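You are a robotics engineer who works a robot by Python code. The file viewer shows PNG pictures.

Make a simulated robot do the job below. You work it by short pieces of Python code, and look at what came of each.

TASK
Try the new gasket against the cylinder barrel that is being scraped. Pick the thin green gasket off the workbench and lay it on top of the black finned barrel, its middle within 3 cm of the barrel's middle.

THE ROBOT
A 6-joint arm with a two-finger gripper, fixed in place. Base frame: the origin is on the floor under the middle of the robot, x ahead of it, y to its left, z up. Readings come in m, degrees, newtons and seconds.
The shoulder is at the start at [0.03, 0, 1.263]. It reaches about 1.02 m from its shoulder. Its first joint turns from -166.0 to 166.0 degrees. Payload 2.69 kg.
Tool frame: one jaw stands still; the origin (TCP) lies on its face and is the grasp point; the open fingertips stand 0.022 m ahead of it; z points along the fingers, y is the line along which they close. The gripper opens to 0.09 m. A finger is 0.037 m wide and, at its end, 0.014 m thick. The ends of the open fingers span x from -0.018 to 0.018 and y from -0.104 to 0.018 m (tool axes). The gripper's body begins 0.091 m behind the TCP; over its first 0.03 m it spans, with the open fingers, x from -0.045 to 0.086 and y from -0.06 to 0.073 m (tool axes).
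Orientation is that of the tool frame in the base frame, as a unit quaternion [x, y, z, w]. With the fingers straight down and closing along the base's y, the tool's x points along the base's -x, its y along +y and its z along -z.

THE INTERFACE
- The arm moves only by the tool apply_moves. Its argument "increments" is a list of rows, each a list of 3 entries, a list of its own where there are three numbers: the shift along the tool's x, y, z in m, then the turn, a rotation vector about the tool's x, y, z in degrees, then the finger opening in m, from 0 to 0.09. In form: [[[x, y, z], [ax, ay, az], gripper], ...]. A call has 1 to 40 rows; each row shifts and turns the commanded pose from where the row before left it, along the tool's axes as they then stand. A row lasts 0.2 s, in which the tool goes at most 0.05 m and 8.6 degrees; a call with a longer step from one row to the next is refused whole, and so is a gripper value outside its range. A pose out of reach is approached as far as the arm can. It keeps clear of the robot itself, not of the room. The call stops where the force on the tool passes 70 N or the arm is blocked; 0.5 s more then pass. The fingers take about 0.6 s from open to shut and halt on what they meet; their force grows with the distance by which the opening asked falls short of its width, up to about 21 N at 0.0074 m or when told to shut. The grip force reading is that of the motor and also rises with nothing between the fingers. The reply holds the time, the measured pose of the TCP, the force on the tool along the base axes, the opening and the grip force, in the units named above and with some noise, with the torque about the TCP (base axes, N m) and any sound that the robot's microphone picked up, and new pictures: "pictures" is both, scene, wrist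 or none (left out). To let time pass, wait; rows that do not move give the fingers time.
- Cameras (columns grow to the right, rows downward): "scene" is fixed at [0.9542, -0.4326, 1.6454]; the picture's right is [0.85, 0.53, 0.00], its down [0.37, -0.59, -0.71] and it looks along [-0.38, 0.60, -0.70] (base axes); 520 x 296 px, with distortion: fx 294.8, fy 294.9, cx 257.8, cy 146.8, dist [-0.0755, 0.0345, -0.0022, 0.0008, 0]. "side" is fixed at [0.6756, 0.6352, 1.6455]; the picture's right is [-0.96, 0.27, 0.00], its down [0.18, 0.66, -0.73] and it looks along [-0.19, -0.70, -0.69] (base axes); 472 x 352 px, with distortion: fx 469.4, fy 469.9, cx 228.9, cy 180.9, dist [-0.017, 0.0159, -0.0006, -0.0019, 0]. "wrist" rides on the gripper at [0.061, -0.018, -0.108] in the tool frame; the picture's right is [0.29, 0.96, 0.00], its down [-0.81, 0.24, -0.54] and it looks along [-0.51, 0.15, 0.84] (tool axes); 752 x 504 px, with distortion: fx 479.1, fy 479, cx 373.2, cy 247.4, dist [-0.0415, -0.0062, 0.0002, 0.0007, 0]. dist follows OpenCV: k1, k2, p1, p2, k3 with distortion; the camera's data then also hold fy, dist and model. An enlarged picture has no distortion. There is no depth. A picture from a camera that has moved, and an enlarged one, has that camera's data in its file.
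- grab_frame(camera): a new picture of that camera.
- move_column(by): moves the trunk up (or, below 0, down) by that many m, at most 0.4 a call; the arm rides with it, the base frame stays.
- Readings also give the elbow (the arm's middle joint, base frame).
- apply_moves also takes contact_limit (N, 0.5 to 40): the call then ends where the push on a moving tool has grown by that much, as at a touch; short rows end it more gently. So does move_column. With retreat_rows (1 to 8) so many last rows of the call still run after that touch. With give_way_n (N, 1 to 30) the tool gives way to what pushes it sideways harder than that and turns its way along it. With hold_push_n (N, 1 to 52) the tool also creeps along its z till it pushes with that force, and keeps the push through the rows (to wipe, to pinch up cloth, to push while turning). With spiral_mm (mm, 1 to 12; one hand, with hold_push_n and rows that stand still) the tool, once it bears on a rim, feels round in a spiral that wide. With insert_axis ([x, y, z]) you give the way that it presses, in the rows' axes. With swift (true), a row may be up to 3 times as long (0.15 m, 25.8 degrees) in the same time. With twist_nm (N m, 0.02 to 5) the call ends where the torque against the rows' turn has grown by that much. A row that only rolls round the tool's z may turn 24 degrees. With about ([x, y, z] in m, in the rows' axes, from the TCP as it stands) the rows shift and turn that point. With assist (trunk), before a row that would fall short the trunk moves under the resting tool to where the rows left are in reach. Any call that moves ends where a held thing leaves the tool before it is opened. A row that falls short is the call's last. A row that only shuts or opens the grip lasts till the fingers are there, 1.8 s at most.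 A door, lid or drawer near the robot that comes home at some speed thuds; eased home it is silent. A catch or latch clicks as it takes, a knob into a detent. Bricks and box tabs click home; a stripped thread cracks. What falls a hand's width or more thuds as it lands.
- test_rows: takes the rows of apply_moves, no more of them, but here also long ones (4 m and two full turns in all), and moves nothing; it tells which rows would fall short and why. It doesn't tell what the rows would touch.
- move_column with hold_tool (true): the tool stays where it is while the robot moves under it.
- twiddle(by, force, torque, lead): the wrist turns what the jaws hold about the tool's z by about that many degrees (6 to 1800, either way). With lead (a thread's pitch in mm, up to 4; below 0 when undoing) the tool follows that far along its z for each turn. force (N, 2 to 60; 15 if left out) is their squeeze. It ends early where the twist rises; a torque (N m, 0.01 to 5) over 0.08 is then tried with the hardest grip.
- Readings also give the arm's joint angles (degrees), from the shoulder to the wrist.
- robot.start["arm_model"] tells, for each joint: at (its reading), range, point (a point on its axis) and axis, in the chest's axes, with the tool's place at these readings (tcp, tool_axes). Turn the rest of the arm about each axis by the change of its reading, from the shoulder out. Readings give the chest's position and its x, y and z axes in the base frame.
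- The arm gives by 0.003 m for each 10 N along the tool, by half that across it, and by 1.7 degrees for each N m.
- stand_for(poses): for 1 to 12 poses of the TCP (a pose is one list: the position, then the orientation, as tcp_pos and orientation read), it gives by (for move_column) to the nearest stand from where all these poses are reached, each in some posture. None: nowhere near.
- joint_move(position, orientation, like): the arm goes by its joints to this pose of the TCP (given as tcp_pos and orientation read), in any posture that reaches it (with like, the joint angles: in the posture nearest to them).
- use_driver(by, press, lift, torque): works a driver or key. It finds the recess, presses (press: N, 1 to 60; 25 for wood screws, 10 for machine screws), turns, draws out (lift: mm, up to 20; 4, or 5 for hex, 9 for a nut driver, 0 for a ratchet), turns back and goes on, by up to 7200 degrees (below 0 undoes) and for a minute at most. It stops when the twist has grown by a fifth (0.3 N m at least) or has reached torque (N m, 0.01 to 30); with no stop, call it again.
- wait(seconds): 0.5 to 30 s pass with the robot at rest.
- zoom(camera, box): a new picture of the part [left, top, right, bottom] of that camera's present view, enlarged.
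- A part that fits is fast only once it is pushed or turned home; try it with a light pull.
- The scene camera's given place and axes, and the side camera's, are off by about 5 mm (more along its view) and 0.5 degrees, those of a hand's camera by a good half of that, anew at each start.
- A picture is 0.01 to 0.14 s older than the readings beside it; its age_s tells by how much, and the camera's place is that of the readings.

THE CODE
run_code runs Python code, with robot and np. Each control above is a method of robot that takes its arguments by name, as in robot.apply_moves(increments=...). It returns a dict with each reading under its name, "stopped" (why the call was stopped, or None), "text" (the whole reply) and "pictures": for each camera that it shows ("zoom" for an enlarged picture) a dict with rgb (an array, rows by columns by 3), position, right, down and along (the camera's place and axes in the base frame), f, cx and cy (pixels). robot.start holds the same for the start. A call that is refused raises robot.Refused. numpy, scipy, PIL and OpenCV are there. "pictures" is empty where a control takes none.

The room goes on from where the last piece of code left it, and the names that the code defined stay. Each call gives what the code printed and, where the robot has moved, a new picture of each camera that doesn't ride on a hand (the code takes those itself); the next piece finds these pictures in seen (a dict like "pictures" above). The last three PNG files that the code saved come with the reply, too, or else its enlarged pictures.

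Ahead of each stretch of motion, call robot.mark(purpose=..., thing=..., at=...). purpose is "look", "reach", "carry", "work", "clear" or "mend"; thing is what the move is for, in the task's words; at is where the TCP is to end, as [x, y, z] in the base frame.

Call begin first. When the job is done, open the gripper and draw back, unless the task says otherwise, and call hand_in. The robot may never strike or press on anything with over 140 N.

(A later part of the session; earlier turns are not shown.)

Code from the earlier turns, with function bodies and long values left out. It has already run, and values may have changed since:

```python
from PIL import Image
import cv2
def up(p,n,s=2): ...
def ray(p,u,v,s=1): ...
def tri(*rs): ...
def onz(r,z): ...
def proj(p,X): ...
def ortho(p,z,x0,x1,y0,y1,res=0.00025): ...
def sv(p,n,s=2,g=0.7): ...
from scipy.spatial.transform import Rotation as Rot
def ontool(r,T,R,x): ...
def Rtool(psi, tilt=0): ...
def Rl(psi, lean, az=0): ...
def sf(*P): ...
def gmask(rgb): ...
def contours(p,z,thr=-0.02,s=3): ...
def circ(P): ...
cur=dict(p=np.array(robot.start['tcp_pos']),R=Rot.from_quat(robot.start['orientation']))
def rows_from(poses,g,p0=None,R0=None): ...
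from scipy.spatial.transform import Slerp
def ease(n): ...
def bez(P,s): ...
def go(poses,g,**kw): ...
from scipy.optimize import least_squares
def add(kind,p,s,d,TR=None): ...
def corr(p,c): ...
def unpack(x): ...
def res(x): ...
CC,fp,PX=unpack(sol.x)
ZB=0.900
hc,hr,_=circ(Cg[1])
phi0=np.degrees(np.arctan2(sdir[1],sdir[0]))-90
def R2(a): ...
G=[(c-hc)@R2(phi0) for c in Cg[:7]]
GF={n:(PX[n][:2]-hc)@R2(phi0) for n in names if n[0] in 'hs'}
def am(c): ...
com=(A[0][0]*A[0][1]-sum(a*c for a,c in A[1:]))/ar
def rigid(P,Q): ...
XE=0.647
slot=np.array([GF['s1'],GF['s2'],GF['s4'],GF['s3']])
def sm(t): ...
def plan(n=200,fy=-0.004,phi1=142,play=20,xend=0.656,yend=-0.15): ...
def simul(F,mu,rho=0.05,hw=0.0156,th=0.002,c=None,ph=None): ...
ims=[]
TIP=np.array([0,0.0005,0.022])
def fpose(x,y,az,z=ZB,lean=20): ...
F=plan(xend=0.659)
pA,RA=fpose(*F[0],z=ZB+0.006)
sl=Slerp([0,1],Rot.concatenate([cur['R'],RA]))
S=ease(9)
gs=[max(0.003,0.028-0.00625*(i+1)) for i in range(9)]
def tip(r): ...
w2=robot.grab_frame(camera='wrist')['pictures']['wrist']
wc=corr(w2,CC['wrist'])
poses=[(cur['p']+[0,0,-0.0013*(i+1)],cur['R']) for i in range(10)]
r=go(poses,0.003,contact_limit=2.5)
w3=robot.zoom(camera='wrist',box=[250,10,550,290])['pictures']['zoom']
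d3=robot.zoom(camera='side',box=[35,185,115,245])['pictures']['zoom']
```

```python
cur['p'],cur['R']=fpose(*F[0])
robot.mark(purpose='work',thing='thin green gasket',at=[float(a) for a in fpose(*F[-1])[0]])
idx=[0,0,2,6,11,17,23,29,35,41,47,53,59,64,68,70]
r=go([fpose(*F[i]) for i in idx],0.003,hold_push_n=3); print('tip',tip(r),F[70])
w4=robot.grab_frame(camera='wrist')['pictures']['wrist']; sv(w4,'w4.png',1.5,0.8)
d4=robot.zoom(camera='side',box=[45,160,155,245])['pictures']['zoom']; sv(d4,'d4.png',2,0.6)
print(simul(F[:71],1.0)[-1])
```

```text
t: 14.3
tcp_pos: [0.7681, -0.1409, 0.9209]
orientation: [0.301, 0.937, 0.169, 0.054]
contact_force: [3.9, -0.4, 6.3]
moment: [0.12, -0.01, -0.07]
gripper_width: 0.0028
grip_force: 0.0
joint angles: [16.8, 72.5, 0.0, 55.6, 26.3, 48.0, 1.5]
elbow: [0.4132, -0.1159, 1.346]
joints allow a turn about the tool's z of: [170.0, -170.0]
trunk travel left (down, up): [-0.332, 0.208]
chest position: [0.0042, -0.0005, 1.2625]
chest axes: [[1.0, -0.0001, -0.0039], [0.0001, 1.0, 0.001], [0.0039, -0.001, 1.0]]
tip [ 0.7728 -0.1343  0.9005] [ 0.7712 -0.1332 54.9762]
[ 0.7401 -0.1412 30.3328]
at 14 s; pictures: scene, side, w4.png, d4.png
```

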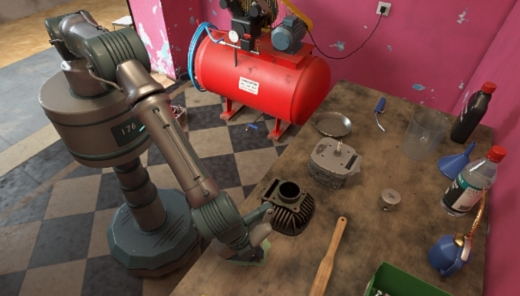

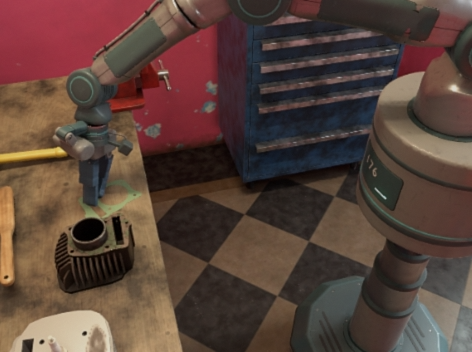

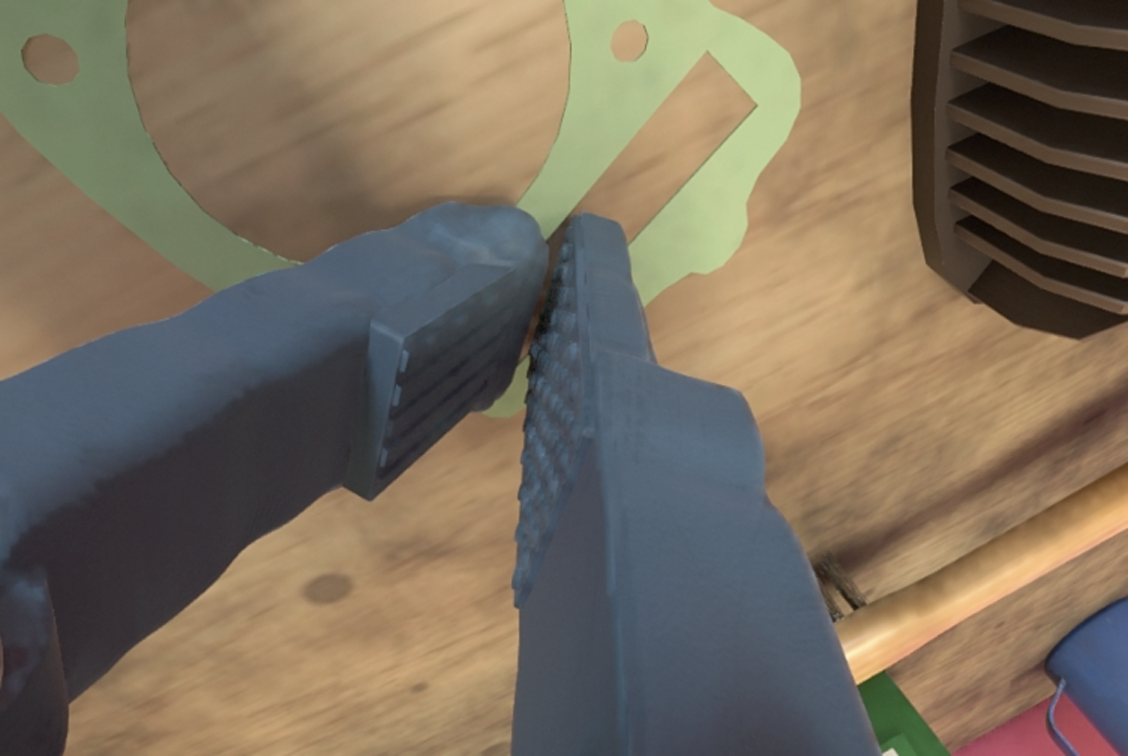

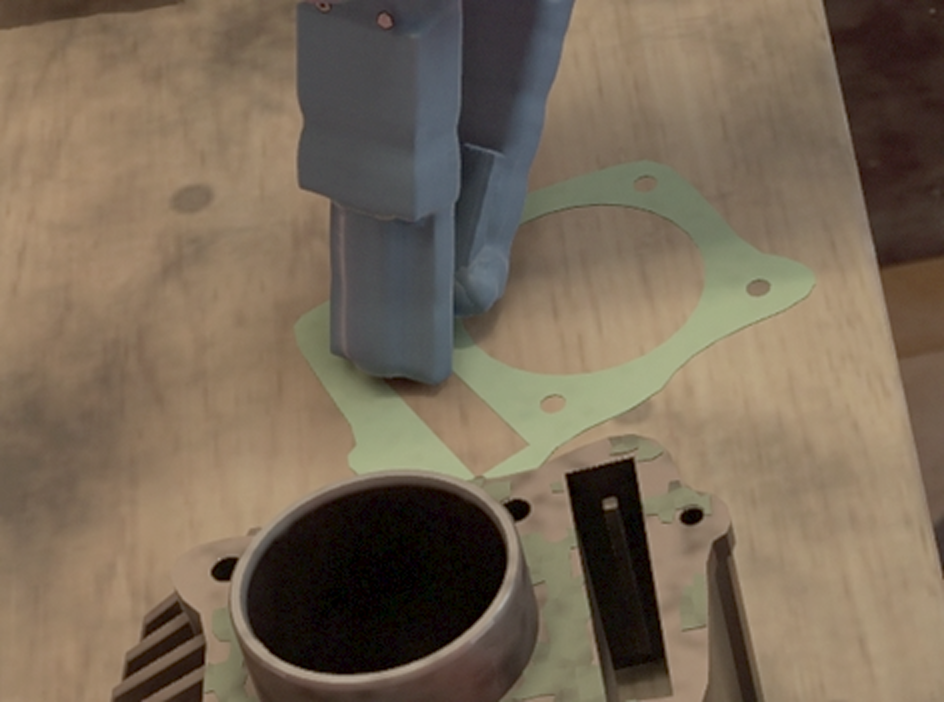

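```python
def gpose(p,kind,s,d,z=0.9007):
    pc=corr(p,CC[kind]); t,th,e=rigid([GF[n] for n in d],[onz(ray(pc,*uv,s),z)[:2] for uv in d.values()]); print('hole',t,'phi',th,'err',e,'com',t+R2(th)@com); return t,th
gpose(w4,'wrist',1.5,dict(h2=(50,60),h4=(630,41),s3=(707,50),s4=(757,104)))
t,th=gpose(d4,'side',2,dict(h2=(645,183),h1=(758,288),h4=(553,404),s3=(528,444)))
H=simul(F[70:],1.0,c=t+R2(th)@com,ph=th,th=0.001); print(H[::20],H[-1])
```

```text
hole [ 0.7258 -0.1492] phi 28.47980652823024 err 0.0007698551423016564 com [ 0.7396 -0.137 ]
hole [ 0.725  -0.1491] phi 27.722099480175224 err 0.0002998439302911715 com [ 0.7389 -0.1371]
[[  0.7374  -0.1384  29.5297]
 [  0.7253  -0.1466  51.147 ]
 [  0.7145  -0.1522  72.3088]
 [  0.7053  -0.1565  93.3648]
 [  0.6968  -0.1588 112.1951]
 [  0.6883  -0.1588 126.6794]
 [  0.6794  -0.1563 135.902 ]] [  0.6759  -0.154  138.9183]
at 14 s; pictures: none, as the robot has not moved
```

```python
def Fi(s): return np.array([np.interp(s,np.arange(201),F[:,k]) for k in range(3)])
v=np.r_[1.5,3,4.2,np.full(19,5.0),5,4,3,1.5]; idx=70+130*np.cumsum(v)/v.sum()
r=go([fpose(*Fi(i)) for i in idx],0.003,hold_push_n=3); print('tip',tip(r),F[-1])
w5=robot.grab_frame(camera='wrist')['pictures']['wrist']; sv(w5,'w5.png',1.5,0.8)
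d5=robot.zoom(camera='side',box=[85,150,185,225])['pictures']['zoom']; sv(d5,'d5.png',2,0.6)
```

```text
t: 19.9
tcp_pos: [0.6683, -0.1294, 0.9229]
orientation: [-0.58, 0.796, 0.141, -0.1]
contact_force: [1.1, -0.2, 3.3]
moment: [-0.05, -0.01, 0.01]
gripper_width: 0.0028
grip_force: 0.0
joint angles: [12.2, 73.9, 0.0, 52.2, 2.2, 73.5, -85.4]
elbow: [0.4208, -0.0844, 1.3381]
joints allow a turn about the tool's z of: [250.0, -80.0]
trunk travel left (down, up): [-0.332, 0.208]
chest position: [0.0045, -0.0001, 1.2626]
chest axes: [[1.0, 0.0, -0.0041], [0.0, 1.0, 0.0008], [0.0041, -0.0008, 1.0]]
tip [ 0.6608 -0.1269  0.9024] [  0.659   -0.1245 162.    ]
at 20 s; pictures: scene, side, w5.png, d5.png
```

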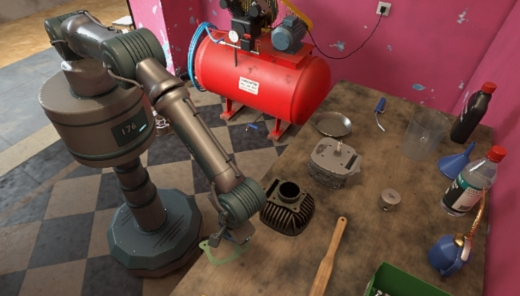

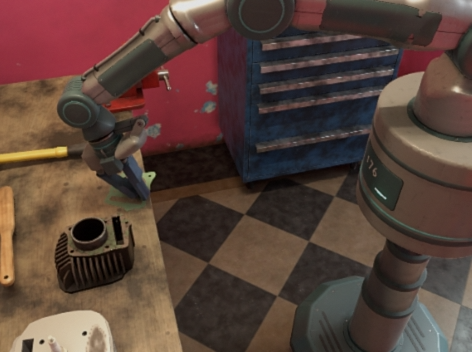

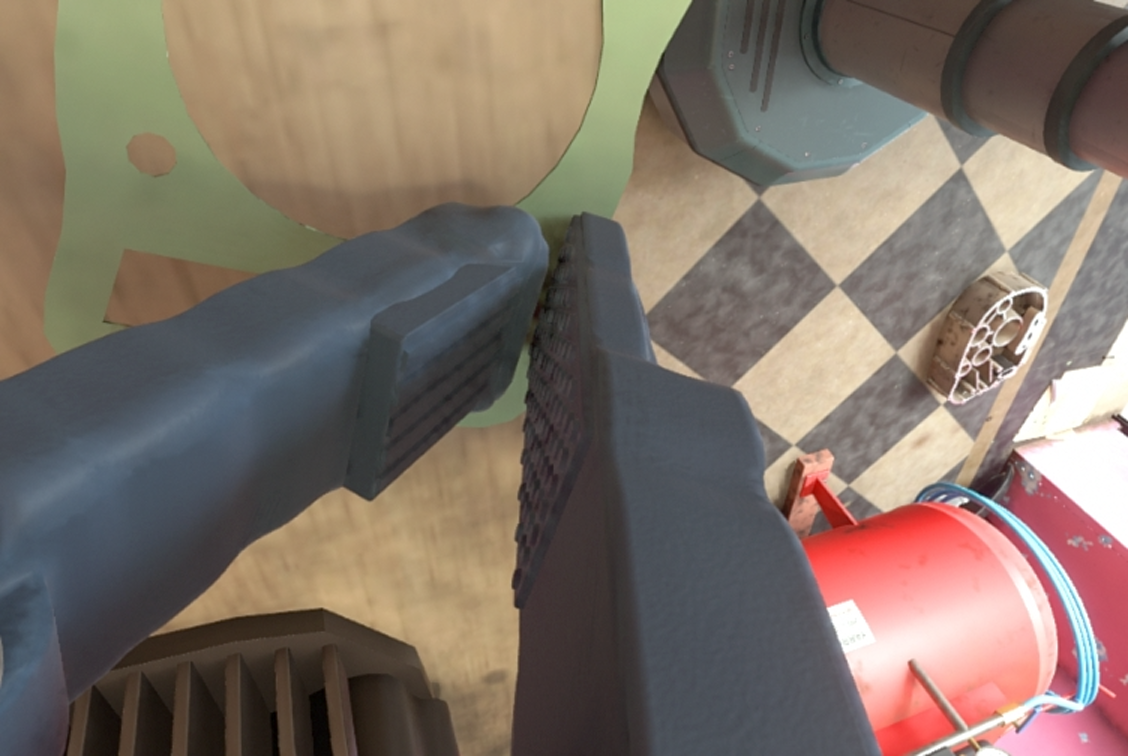

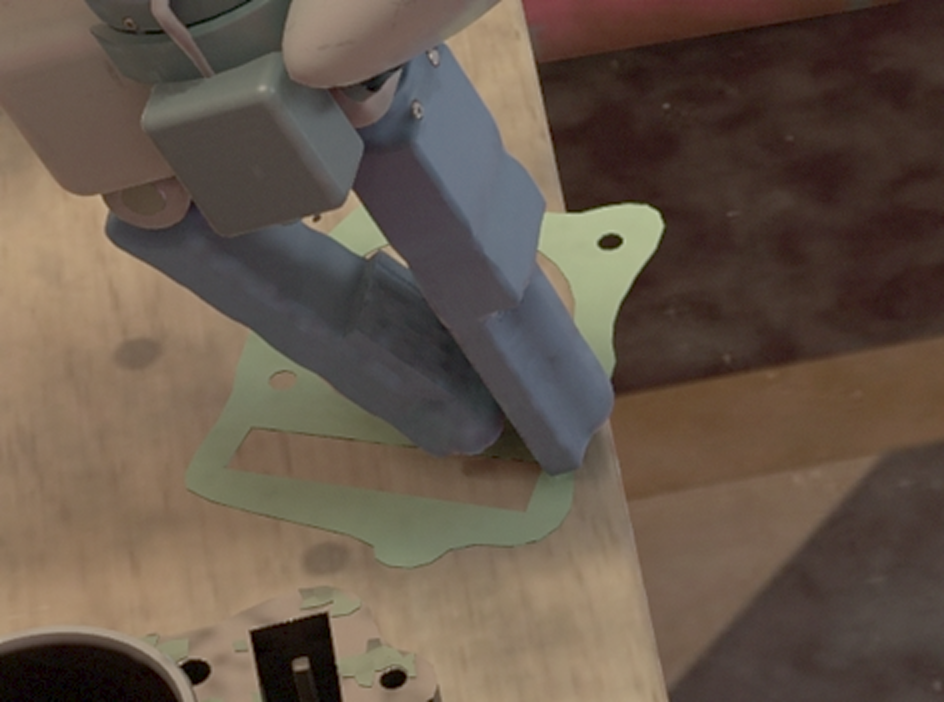

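```python
gpose(w5,'wrist',1.5,dict(h3=(151,154),s1=(125,249),s2=(103,321)))
t,th=gpose(d5,'side',2,dict(h1=(609,241),h3=(283,379),s1=(252,428),s2=(226,469),s4=(527,511)))
OW=G[0]@R2(th).T+t; print('overhang',XE-OW[:,0].min(),OW[OW[:,0].argmin()])
s5=robot.zoom(camera='scene',box=[185,222,271,271])['pictures']['zoom']; sv(s5,'s5.png',2,0.8)
def draw(t,th,extra=[]):
    im=np.full((800,800,3),255,np.uint8); px=lambda P:np.int32(np.c_[(P[:,0]-0.58)*4000,(-0.06-P[:,1])*4000])
    cv2.polylines(im,[px(g@R2(th).T+t) for g in G],True,(0,150,0),2); cv2.polylines(im,[px(np.array([[XE,0],[XE,-.3]]))],False,(0,0,0))
    for e in extra: cv2.polylines(im,[px(e)],True,(0,0,255),2)
    return im
Image.fromarray(draw(t,th,[tip(r)[:2]+np.array([[0,.0156],[0,-.0156]])@R2(162).T])).save('dr.png')
```

```text
hole [ 0.6838 -0.1732] phi 64.20242044259233 err 8.611360722002304e-05 com [ 0.6879 -0.1553]
hole [ 0.6821 -0.1726] phi 65.05504687432881 err 0.0004248308012220203 com [ 0.6859 -0.1546]
overhang 0.022170885257254414 [ 0.6248 -0.1944]
at 20 s; pictures: s5.png, dr.png
```

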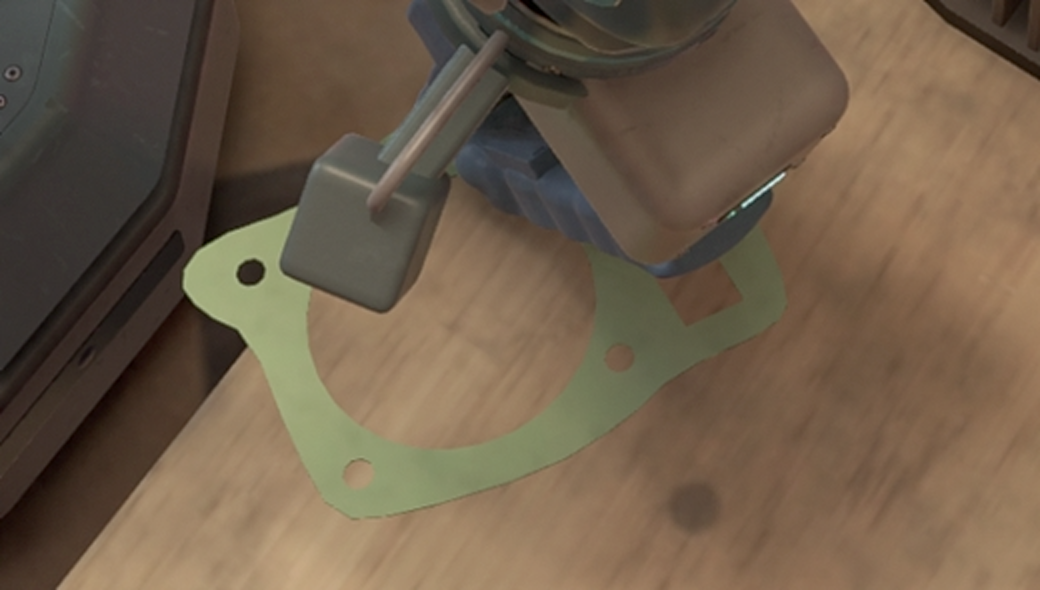

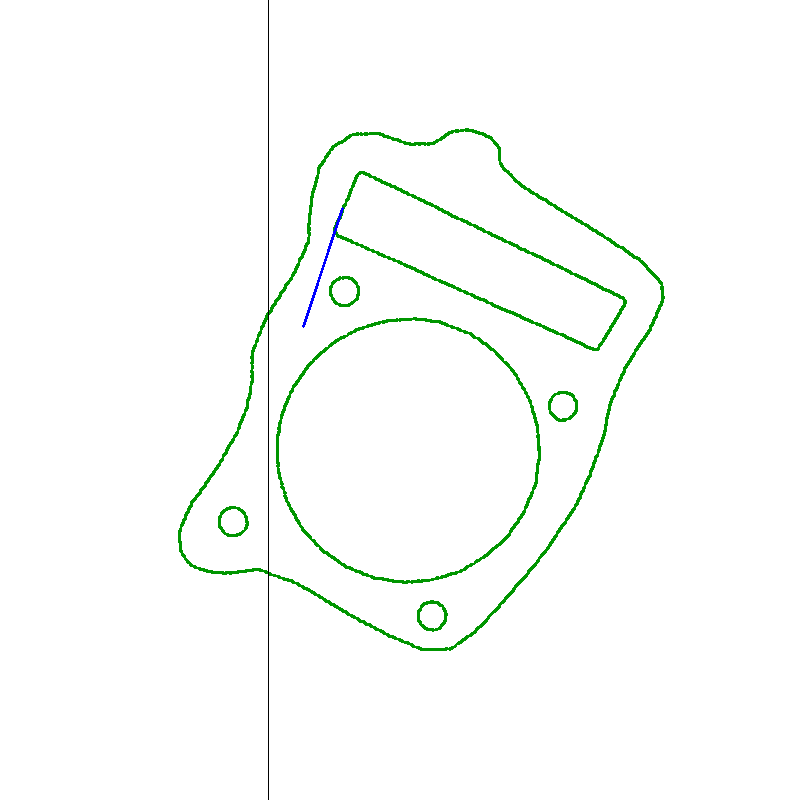

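```python
r5=r
w6=robot.zoom(camera='wrist',box=[310,100,460,200])['pictures']['zoom']; sv(w6,'w6.png',1.5,0.6)
d6=robot.zoom(camera='side',box=[120,180,168,216])['pictures']['zoom']; sv(d6,'d6.png',2.5,0.6)
# 6-dof contour fit of the gasket in a picture
from scipy.spatial import cKDTree
GA=np.vstack(G); GT=cKDTree(GA)
def edgepx(p,thr=-0.02,s=2):
    a=cv2.GaussianBlur(p['rgb'].astype(float),(0,0),0.8); sm_=a.sum(-1)+10
    gr=(a[...,1]-a[...,0])/sm_; gb=(a[...,1]-a[...,2])/sm_
    green=((gr>thr)&(gb>0.05)).astype(np.uint8); green=cv2.morphologyEx(green,cv2.MORPH_OPEN,np.ones((4,4),np.uint8),anchor=(-1,-1)) if False else cv2.morphologyEx(green,cv2.MORPH_OPEN,np.ones((3,3),np.uint8))
    wood=cv2.erode(((gr<-0.05)&(gb>0.04)).astype(np.uint8),np.ones((3,3),np.uint8))
    near=cv2.dilate(wood,np.ones((9,9),np.uint8))&cv2.dilate(cv2.erode(green,np.ones((5,5),np.uint8)),np.ones((9,9),np.uint8))
    g=cv2.resize(gr,None,fx=s,fy=s,interpolation=cv2.INTER_CUBIC)
    cs,_=cv2.findContours((g>thr).astype(np.uint8),cv2.RETR_LIST,cv2.CHAIN_APPROX_NONE)
    P=(np.vstack([c[:,0] for c in cs])+.5)/s-.5; I=np.round(P).astype(int); h,w_=gr.shape
    ok=(I[:,0]>2)&(I[:,1]>2)&(I[:,0]<w_-3)&(I[:,1]<h-3); P=P[ok];I=I[ok]
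    return P[near[I[:,1],I[:,0]]>0][::3]
def fitz(p,kind,t,th):
    pc=corr(p,CC[kind]); D=np.array([ray(pc,u,v)[1] for u,v in edgepx(p)]); o=pc['position']
    def f(x):
        W=o+D*((x[3]-o[2])/D[:,2])[:,None]; return GT.query((W[:,:2]-x[:2])@R2(x[2]))[0]*1000
    s=least_squares(f,np.r_[t,th,0.9007],x_scale=[.001,.001,1,.001],loss='cauchy',f_scale=0.5,diff_step=None); return s.x,np.median(s.fun),len(D)
print('w2',fitz(w2,'wrist',hc,phi0)); print('w3',fitz(w3,'wrist',hc,phi0)); print('w4',fitz(w4,'wrist',[0.725,-0.149],28)); print('w5',fitz(w5,'wrist',t,th))
```

```text
w2 (array([ 0.7791, -0.1185, 13.2828,  0.9007]), np.float64(0.2540386673837761), 1047)
w3 (array([ 0.7794, -0.1189, 13.4104,  0.9003]), np.float64(0.2258099489954741), 981)
w4 (array([ 0.7253, -0.1496, 28.4603,  0.9018]), np.float64(0.2803167014918283), 852)
w5 (array([ 0.6839, -0.1735, 64.6521,  0.9007]), np.float64(0.15549731648680265), 645)
at 20 s; pictures: w6.png, d6.png
```

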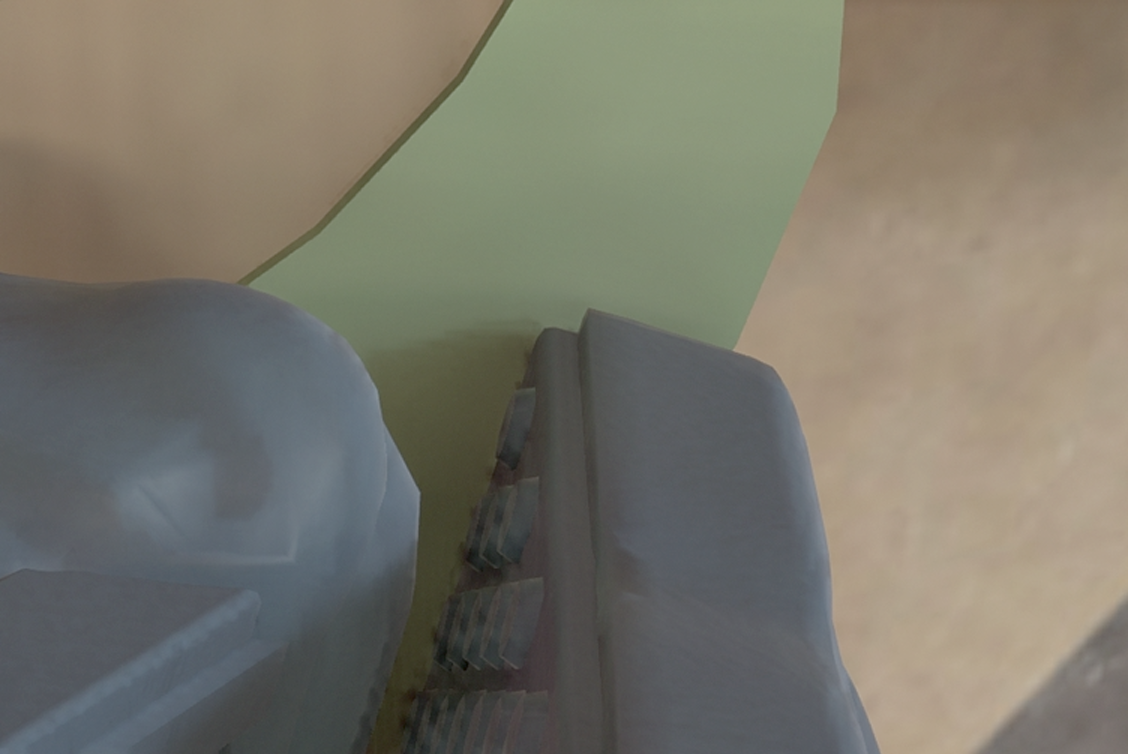

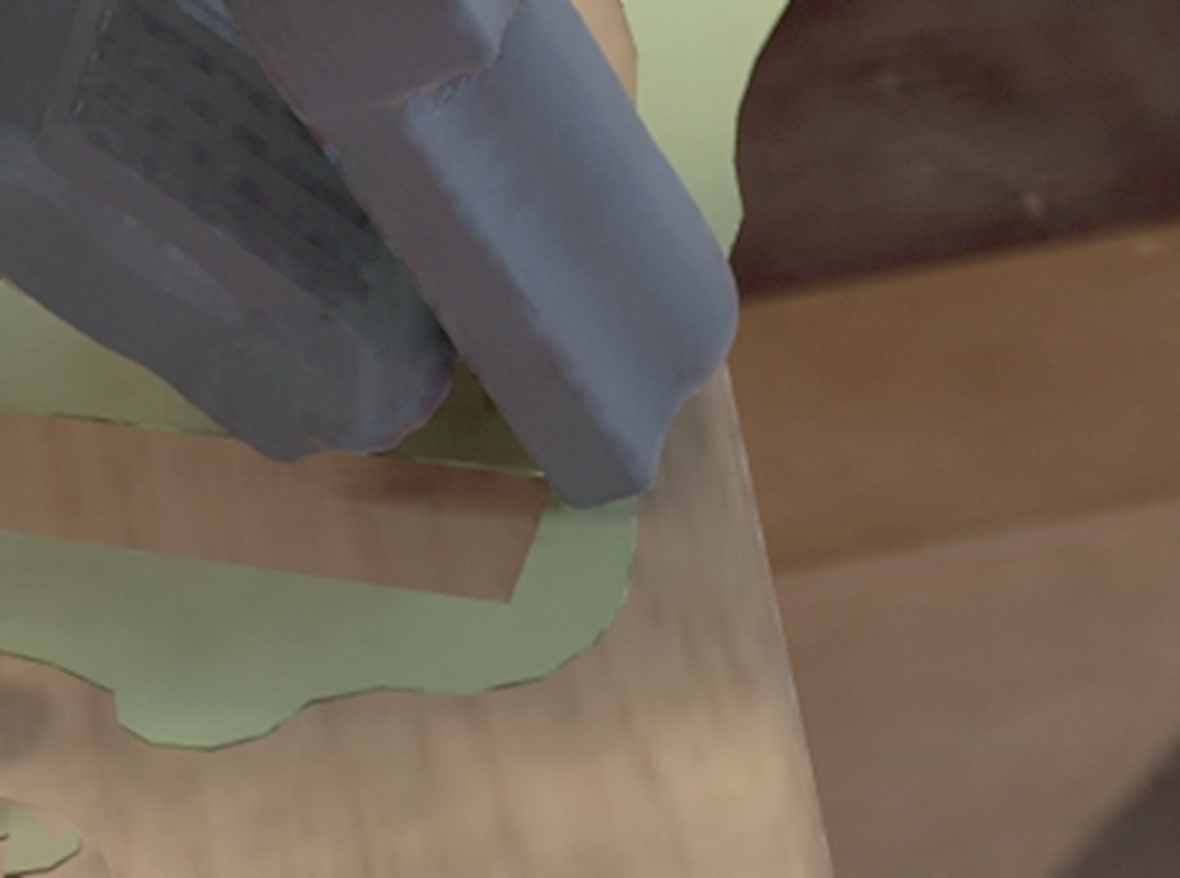

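```python
tg=np.array([0.6828,-0.1729]); thg=64.9; cg=tg+R2(thg)@com
def plan2(n=100,fy=-0.004,phi1=139,play0=10,play=25,xend=0.6585):
    fg=np.array([0.0492,fy])-com; c1=np.array([xend-(R2(phi1)@fg)[0],cg[1]]); out=[]
    for s in np.linspace(0,1,n+1):
        az=thg+play0+(phi1+play-thg-play0)*s
        k=np.logaddexp(0,(az-play-thg)/4)*4/(phi1-thg)
        f=cg+(c1-cg)*k+R2(thg+(phi1-thg)*k)@fg; out.append([*f,az])
    return np.array(out)
F2=plan2()
for mu in (0.3,1.0):
    H=simul(F2,mu,c=cg,ph=thg,th=0.001); print(H[-1],XE-((G[0]-com)@R2(H[-1,2]).T+H[-1,:2])[:,0].min(),H[:,0].min())
print(F2[::20])
tp=tip(r5); cur['p'],cur['R']=fpose(tp[0],tp[1],162,z=tp[2])
S=ease(15); poses=[]
for s in S:
    q=bez([tp,tp+[0,0,0.02],[F2[0,0],F2[0,1],ZB+0.018],[F2[0,0],F2[0,1],ZB+0.006]],s)
    poses.append(fpose(q[0],q[1],162+(F2[0,2]-162)*np.clip((s-0.06)/0.94,0,1),z=q[2]))
print(max(np.linalg.norm(a[1]) for a in rows_from(poses,0.003)))
robot.mark(purpose='mend',thing='thin green gasket',at=[float(a) for a in fpose(*F2[0])[0]])
r=go(poses,0.003); print('tip',tip(r))
w7=robot.grab_frame(camera='wrist')['pictures']['wrist']; sv(w7,'w7.png',1.5,0.8)
x,_,_=fitz(w7,'wrist',tg,thg); print(x,'tip in gasket frame',(tip(r)[:2]-x[:2])@R2(x[2]))
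```

```text
[  0.6777  -0.1538 137.3339] 0.03280633889338547 0.6776694010868364
[  0.6777  -0.1538 137.3371] 0.032813893358093704 0.6776619333047094
[[  0.7072  -0.13    74.9   ]
 [  0.7047  -0.1285  92.72  ]
 [  0.6944  -0.1244 110.54  ]
 [  0.6822  -0.1226 128.36  ]
 [  0.6699  -0.124  146.18  ]
 [  0.6585  -0.1283 164.    ]]
8.224222585924737
t: 23.3
tcp_pos: [0.7049, -0.1379, 0.9245]
orientation: [0.131, 0.976, 0.174, 0.023]
contact_force: [0.9, -0.1, 0.1]
moment: [-0.05, -0.01, 0.0]
gripper_width: 0.0028
grip_force: 0.0
joint angles: [18.4, 67.1, 0.0, 67.4, 26.9, 49.8, -21.5]
elbow: [0.4035, -0.1225, 1.3895]
joints allow a turn about the tool's z of: [190.0, -150.0]
trunk travel left (down, up): [-0.332, 0.208]
chest position: [0.0044, -0.0007, 1.2625]
chest axes: [[1.0, 0.0, -0.004], [0.0, 1.0, 0.0012], [0.004, -0.0012, 1.0]]
tip [ 0.707  -0.1301  0.904 ]
[ 0.6819 -0.174  64.9582  0.9004] tip in gasket frame [ 0.0504 -0.0042]
at 23 s; pictures: scene, side, w7.png
```

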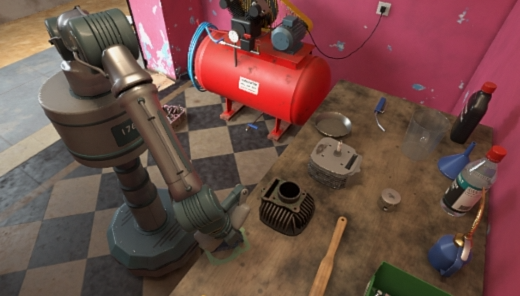

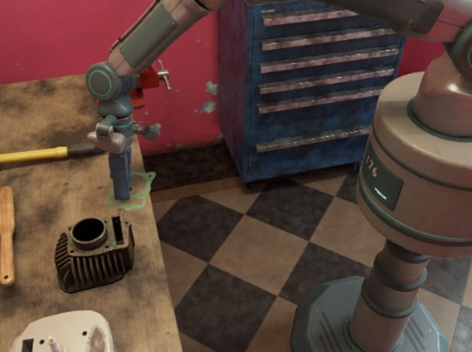

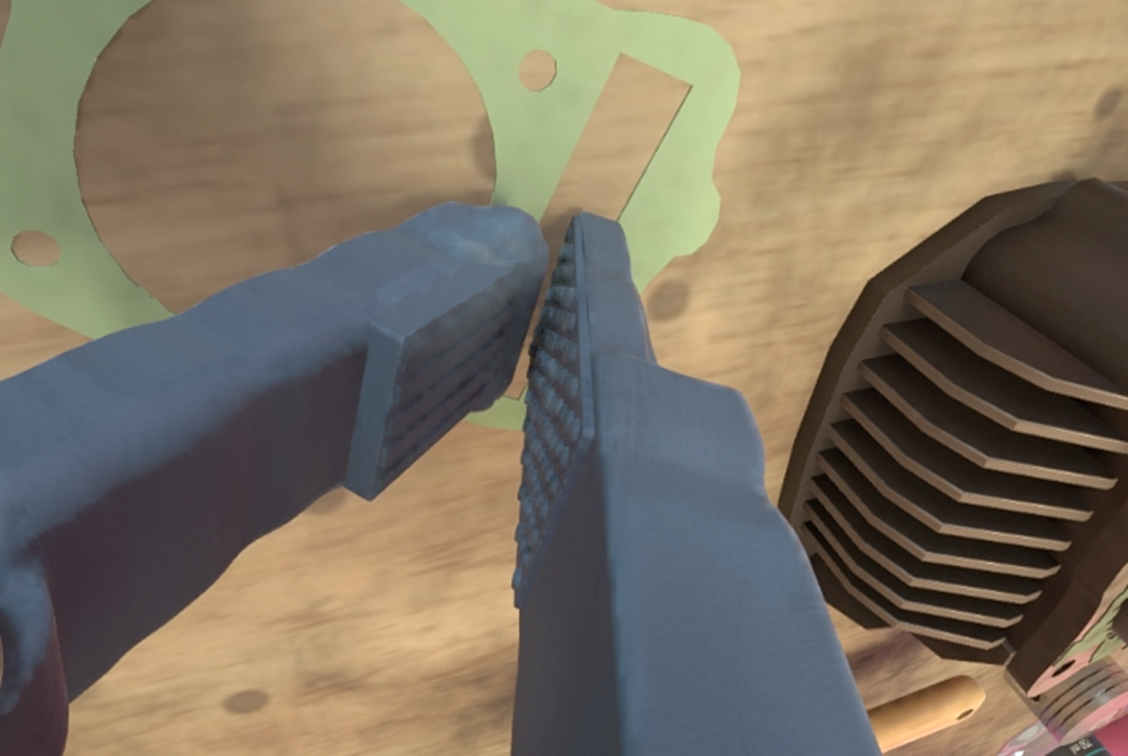

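```python
sh=R2(thg)@np.array([-0.0012,0])
poses=[fpose(F2[0,0]+sh[0]*a,F2[0,1]+sh[1]*a,F2[0,2],z=ZB+0.006-d) for a,d in ((0.6,0.002),(1,0.0038),(1,0.005),(1,0.0058))]
r=go(poses,0.003); print('tip',tip(r))
w8=robot.zoom(camera='wrist',box=[250,10,550,290])['pictures']['zoom']; sv(w8,'w8.png',1.5,0.8)
x,_,_=fitz(w8,'wrist',tg,thg); print(x,'tip in gasket frame',(tip(r)[:2]-x[:2])@R2(x[2]))
```

```text
t: 24.1
tcp_pos: [0.7028, -0.1382, 0.9206]
orientation: [0.13, 0.976, 0.174, 0.023]
contact_force: [1.2, 0.0, 6.3]
moment: [0.06, 0.01, -0.03]
gripper_width: 0.0028
grip_force: 0.1
joint angles: [18.5, 67.3, 0.0, 67.5, 27.2, 49.5, -22.0]
elbow: [0.4021, -0.1235, 1.3837]
joints allow a turn about the tool's z of: [190.0, -150.0]
trunk travel left (down, up): [-0.332, 0.208]
chest position: [0.0041, -0.0005, 1.2626]
chest axes: [[1.0, 0.0, -0.0038], [0.0, 1.0, 0.0011], [0.0038, -0.0011, 1.0]]
tip [ 0.7049 -0.1304  0.9001]
[ 0.6821 -0.1739 64.8968  0.9012] tip in gasket frame [ 0.049  -0.0022]
at 24 s; pictures: scene, side, w8.png
```

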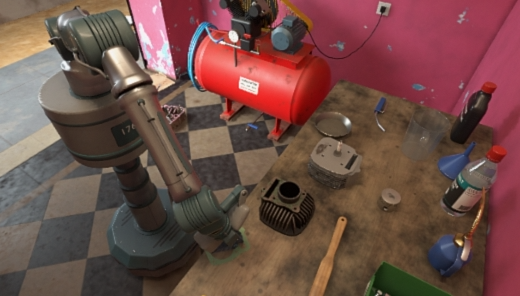

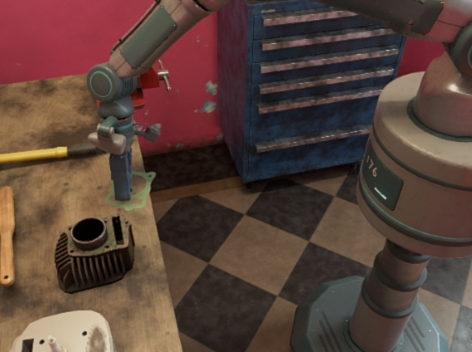

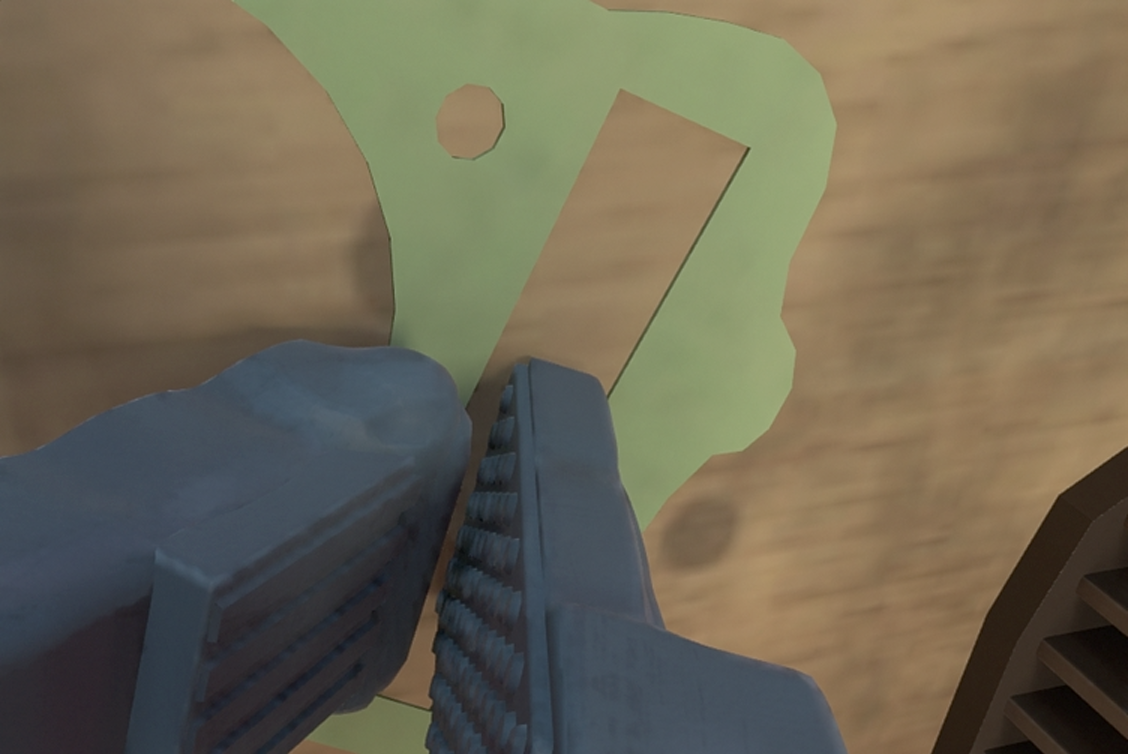

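```python
ZC=ZB+0.0002
def F2i(s):
    f=np.array([np.interp(s,np.arange(101),F2[:,k]) for k in range(3)]); f[:2]+=sh*max(0,1-s/60); return f
robot.mark(purpose='work',thing='thin green gasket',at=[float(a) for a in fpose(*F2[-1])[0]])
r=go([fpose(*F2i(58*s),z=ZC) for s in ease(16)],0.003); print('tip',tip(r),F2i(58))
w9=robot.grab_frame(camera='wrist')['pictures']['wrist']; sv(w9,'w9.png',1.5,0.8)
h=simul(F2[:59],1.0,c=cg,ph=thg,th=0.001)[-1]; print(h)
x,e,_=fitz(w9,'wrist',h[:2]-R2(h[2])@com,h[2]); print(x,e,'com',x[:2]+R2(x[2])@com,'tip in gasket frame',(tip(r)[:2]-x[:2])@R2(x[2]))
```

```text
t: 27.6
tcp_pos: [0.6882, -0.1277, 0.9209]
orientation: [-0.308, 0.935, 0.167, -0.049]
contact_force: [2.4, -0.9, 6.6]
moment: [0.03, -0.06, -0.1]
gripper_width: 0.0028
grip_force: 0.1
joint angles: [15.5, 74.1, 0.0, 51.8, 13.5, 70.0, -58.5]
elbow: [0.4174, -0.105, 1.3396]
joints allow a turn about the tool's z of: [230.0, -110.0]
trunk travel left (down, up): [-0.332, 0.208]
chest position: [0.0043, -0.0004, 1.2625]
chest axes: [[1.0, 0.0, -0.0039], [0.0, 1.0, 0.001], [0.0039, -0.001, 1.0]]
tip [ 0.6836 -0.1211  0.9004] [  0.6834  -0.1227 126.578 ]
[ 0.6831 -0.1545 99.9171]
[ 0.6893 -0.1714 99.7177  0.9053] 2.2674168741736573 com [ 0.6822 -0.1545] tip in gasket frame [ 0.0506 -0.0029]
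at 28 s; pictures: scene, side, w9.png
```

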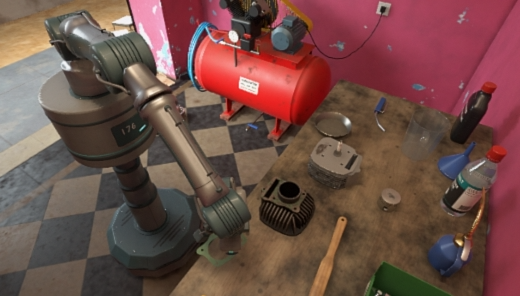

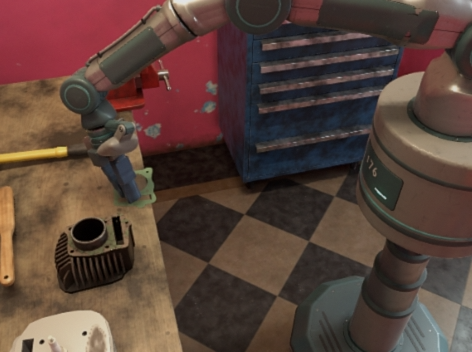

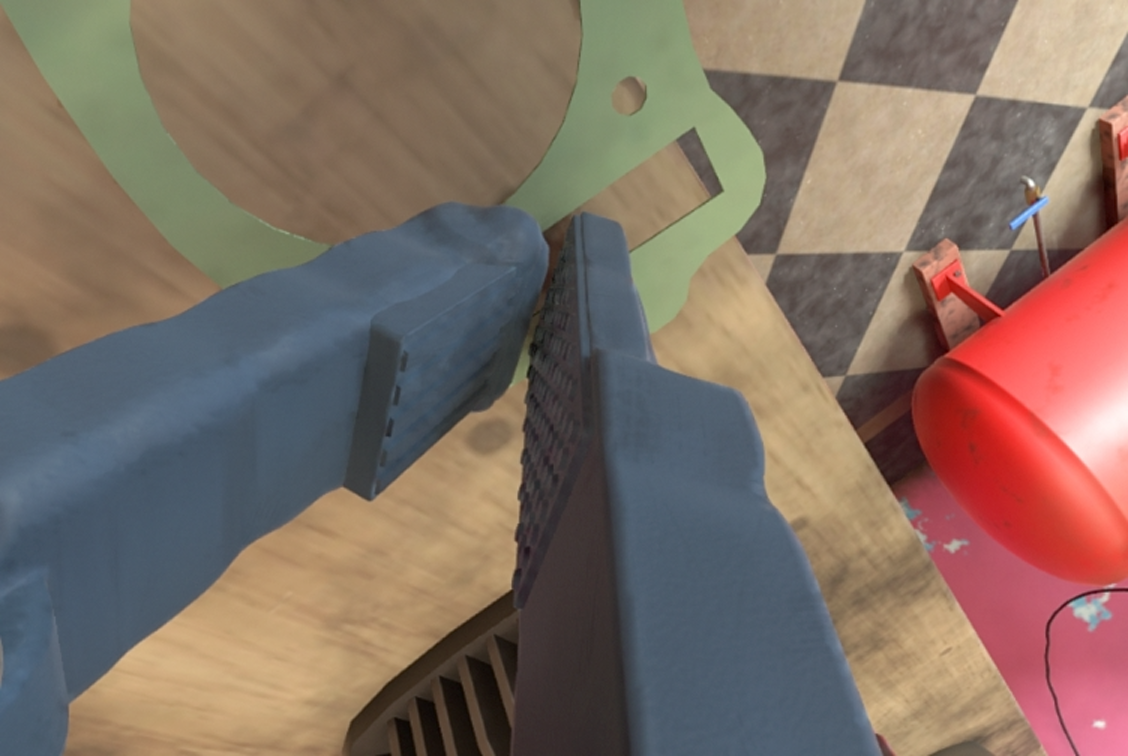

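```python
r9=r
t,th=gpose(w9,'wrist',1.5,dict(h4=(629,95),s3=(694,127),s4=(723,191)),z=0.9012)
x,e,_=fitz(w9,'wrist',t,th); print(x,e,'com',x[:2]+R2(x[2])@com,'tip in gasket frame',(tip(r)[:2]-x[:2])@R2(x[2]))
d9=robot.zoom(camera='side',box=[95,160,170,216])['pictures']['zoom']; sv(d9,'d9.png',2.5,0.6)
s9=robot.zoom(camera='scene',box=[180,224,266,273])['pictures']['zoom']; sv(s9,'s9.png',2,0.8)
print(fitz(d9,'side',t,th),fitz(s9,'scene',t,th))
Image.fromarray(draw(t,th,[tip(r)[:2]+np.array([[0,.0156],[0,-.0156]])@R2(126.5).T])).save('dr.png')
```

```text
hole [ 0.6791 -0.1774] phi 82.81316173805706 err 0.00018529512729709152 com [ 0.6773 -0.1591]
[ 0.6792 -0.178  82.9159  0.9019] 0.28727256091238224 com [ 0.6773 -0.1597] tip in gasket frame [0.057  0.0026]
(array([ 0.6776, -0.1714, 82.6864,  0.9045]), np.float64(0.3285430736611911), 811) (array([ 0.6779, -0.1758, 82.9564,  0.9015]), np.float64(0.26003343408119967), 600)
at 28 s; pictures: d9.png, s9.png, dr.png
```

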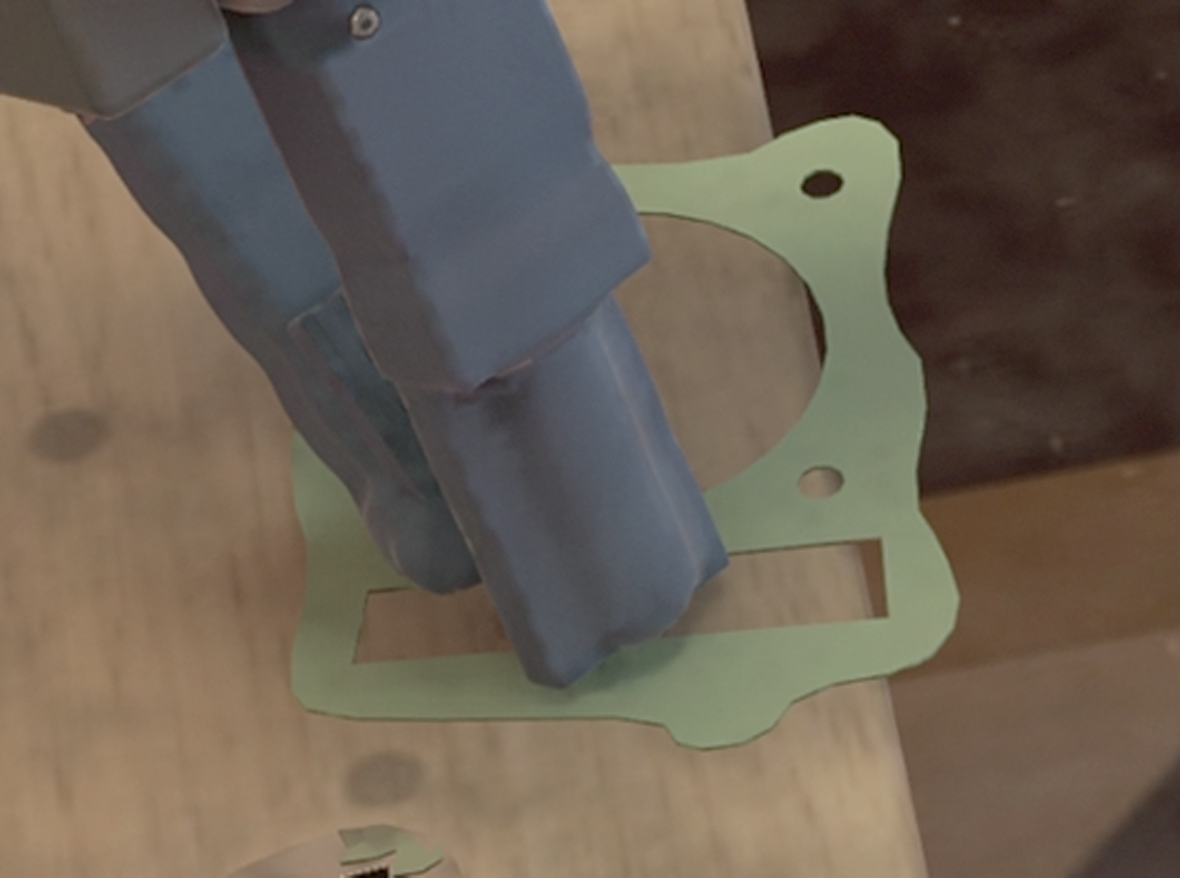

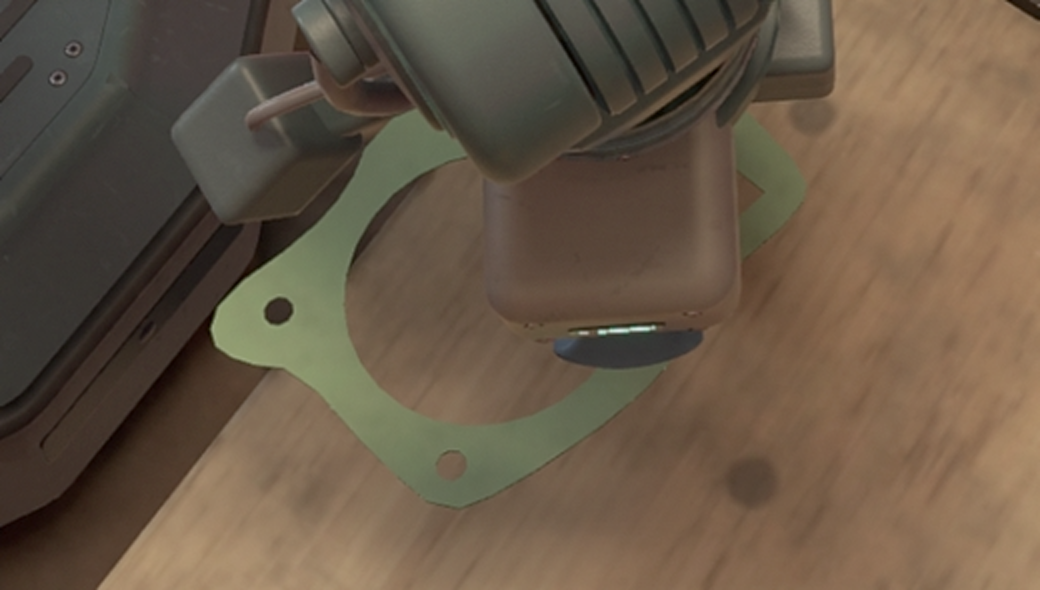

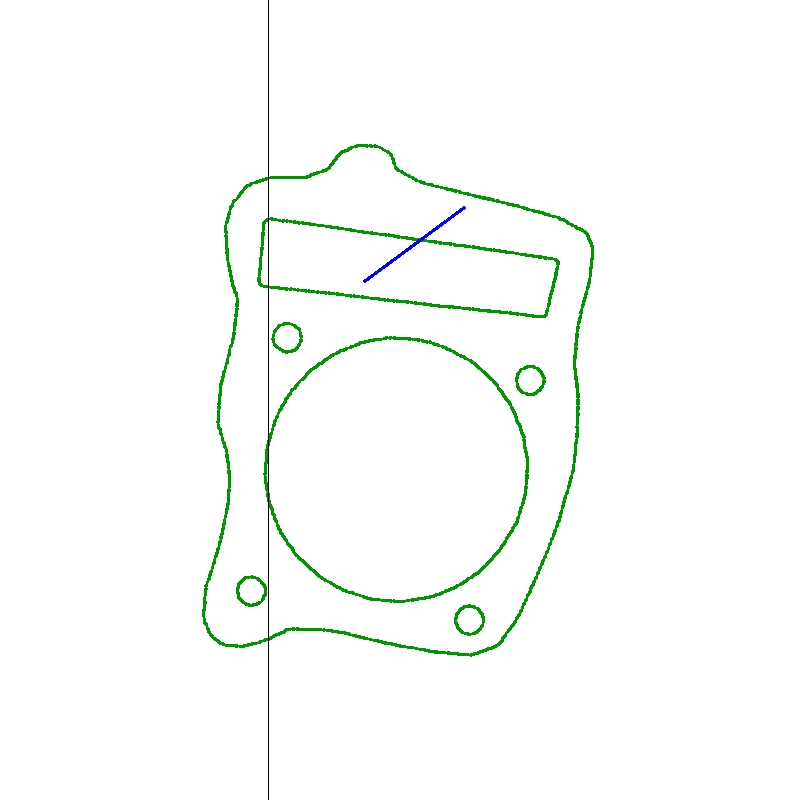

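```python
def Rh(az,pitch=0):
    # fingers point along azimuth az, pitched down by pitch, fixed jaw on top
    return Rl(az-90,90-pitch,az)
for az in (70,80,90,98):
    print(az,sf(([0.63,-0.13,0.902],Rh(0,0)),([0.715,-0.012,1.0],Rh(az,10)),([0.715,-0.012,1.05],Rh(az,10))))
robot.mark(purpose='work',thing='thin green gasket',at=[float(a) for a in fpose(*F2i(86))[0]])
r=go([fpose(*F2i(58+28*s),z=ZC) for s in ease(9)],0.003); print('tip',tip(r),F2i(86)); r10=r
w10=robot.grab_frame(camera='wrist')['pictures']['wrist']; sv(w10,'w10.png',1.5,0.8)
d10=robot.zoom(camera='side',box=[100,160,175,216])['pictures']['zoom']; sv(d10,'d10.png',2.5,0.6)
def fit2(p,kind,starts,z=0.9007):
    pc=corr(p,CC[kind]); W=np.array([onz(ray(pc,u,v),z)[:2] for u,v in edgepx(p)]); best=None
    for x0 in starts:
        x=np.array(x0,float)
        for fs in (3,0.5):
            s=least_squares(lambda x:GT.query((W-x[:2])@R2(x[2]))[0]*1000,x,x_scale=[.001,.001,1],loss='cauchy',f_scale=fs); x=s.x
        if best is None or s.cost<best.cost: best=s
    return best.x,np.median(best.fun)
x,e=fit2(d10,'side',[[a,-0.178,b] for a in (0.663,0.672,0.68) for b in (83,92,100,110)]); print(x,e,'com',x[:2]+R2(x[2])@com)
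OW=G[0]@R2(x[2]).T+x[:2]; print('overhang',XE-OW[:,0].min(),OW[OW[:,0].argmin()])
Image.fromarray(draw(x[:2],x[2],[tip(r)[:2]+np.array([[0,.0156],[0,-.0156]])@R2(F2i(86)[2]).T])).save('dr.png')
```

```text
70 by: -0.2
80 by: -0.2
90 by: -0.2
98 by: None
t: 29.7
tcp_pos: [0.6721, -0.1289, 0.9213]
orientation: [-0.505, 0.846, 0.148, -0.085]
contact_force: [2.0, 0.0, 8.4]
moment: [0.09, -0.06, -0.05]
gripper_width: 0.0028
grip_force: 0.0
joint angles: [13.2, 74.1, 0.0, 51.7, 5.6, 72.9, -77.4]
elbow: [0.4191, -0.0922, 1.3353]
joints allow a turn about the tool's z of: [250.0, -90.0]
trunk travel left (down, up): [-0.332, 0.208]
chest position: [0.0042, -0.0, 1.2625]
chest axes: [[1.0, 0.0, -0.0039], [0.0, 1.0, 0.0007], [0.0039, -0.0007, 1.0]]
tip [ 0.6652 -0.1251  0.9007] [  0.6664  -0.125  151.526 ]
[ 0.6752 -0.1787 96.0743] 0.3958062858406171 com [ 0.6692 -0.1614]
overhang 0.027312033843278627 [ 0.6197 -0.1293]
at 30 s; pictures: scene, side, w10.png, d10.png, dr.png
```

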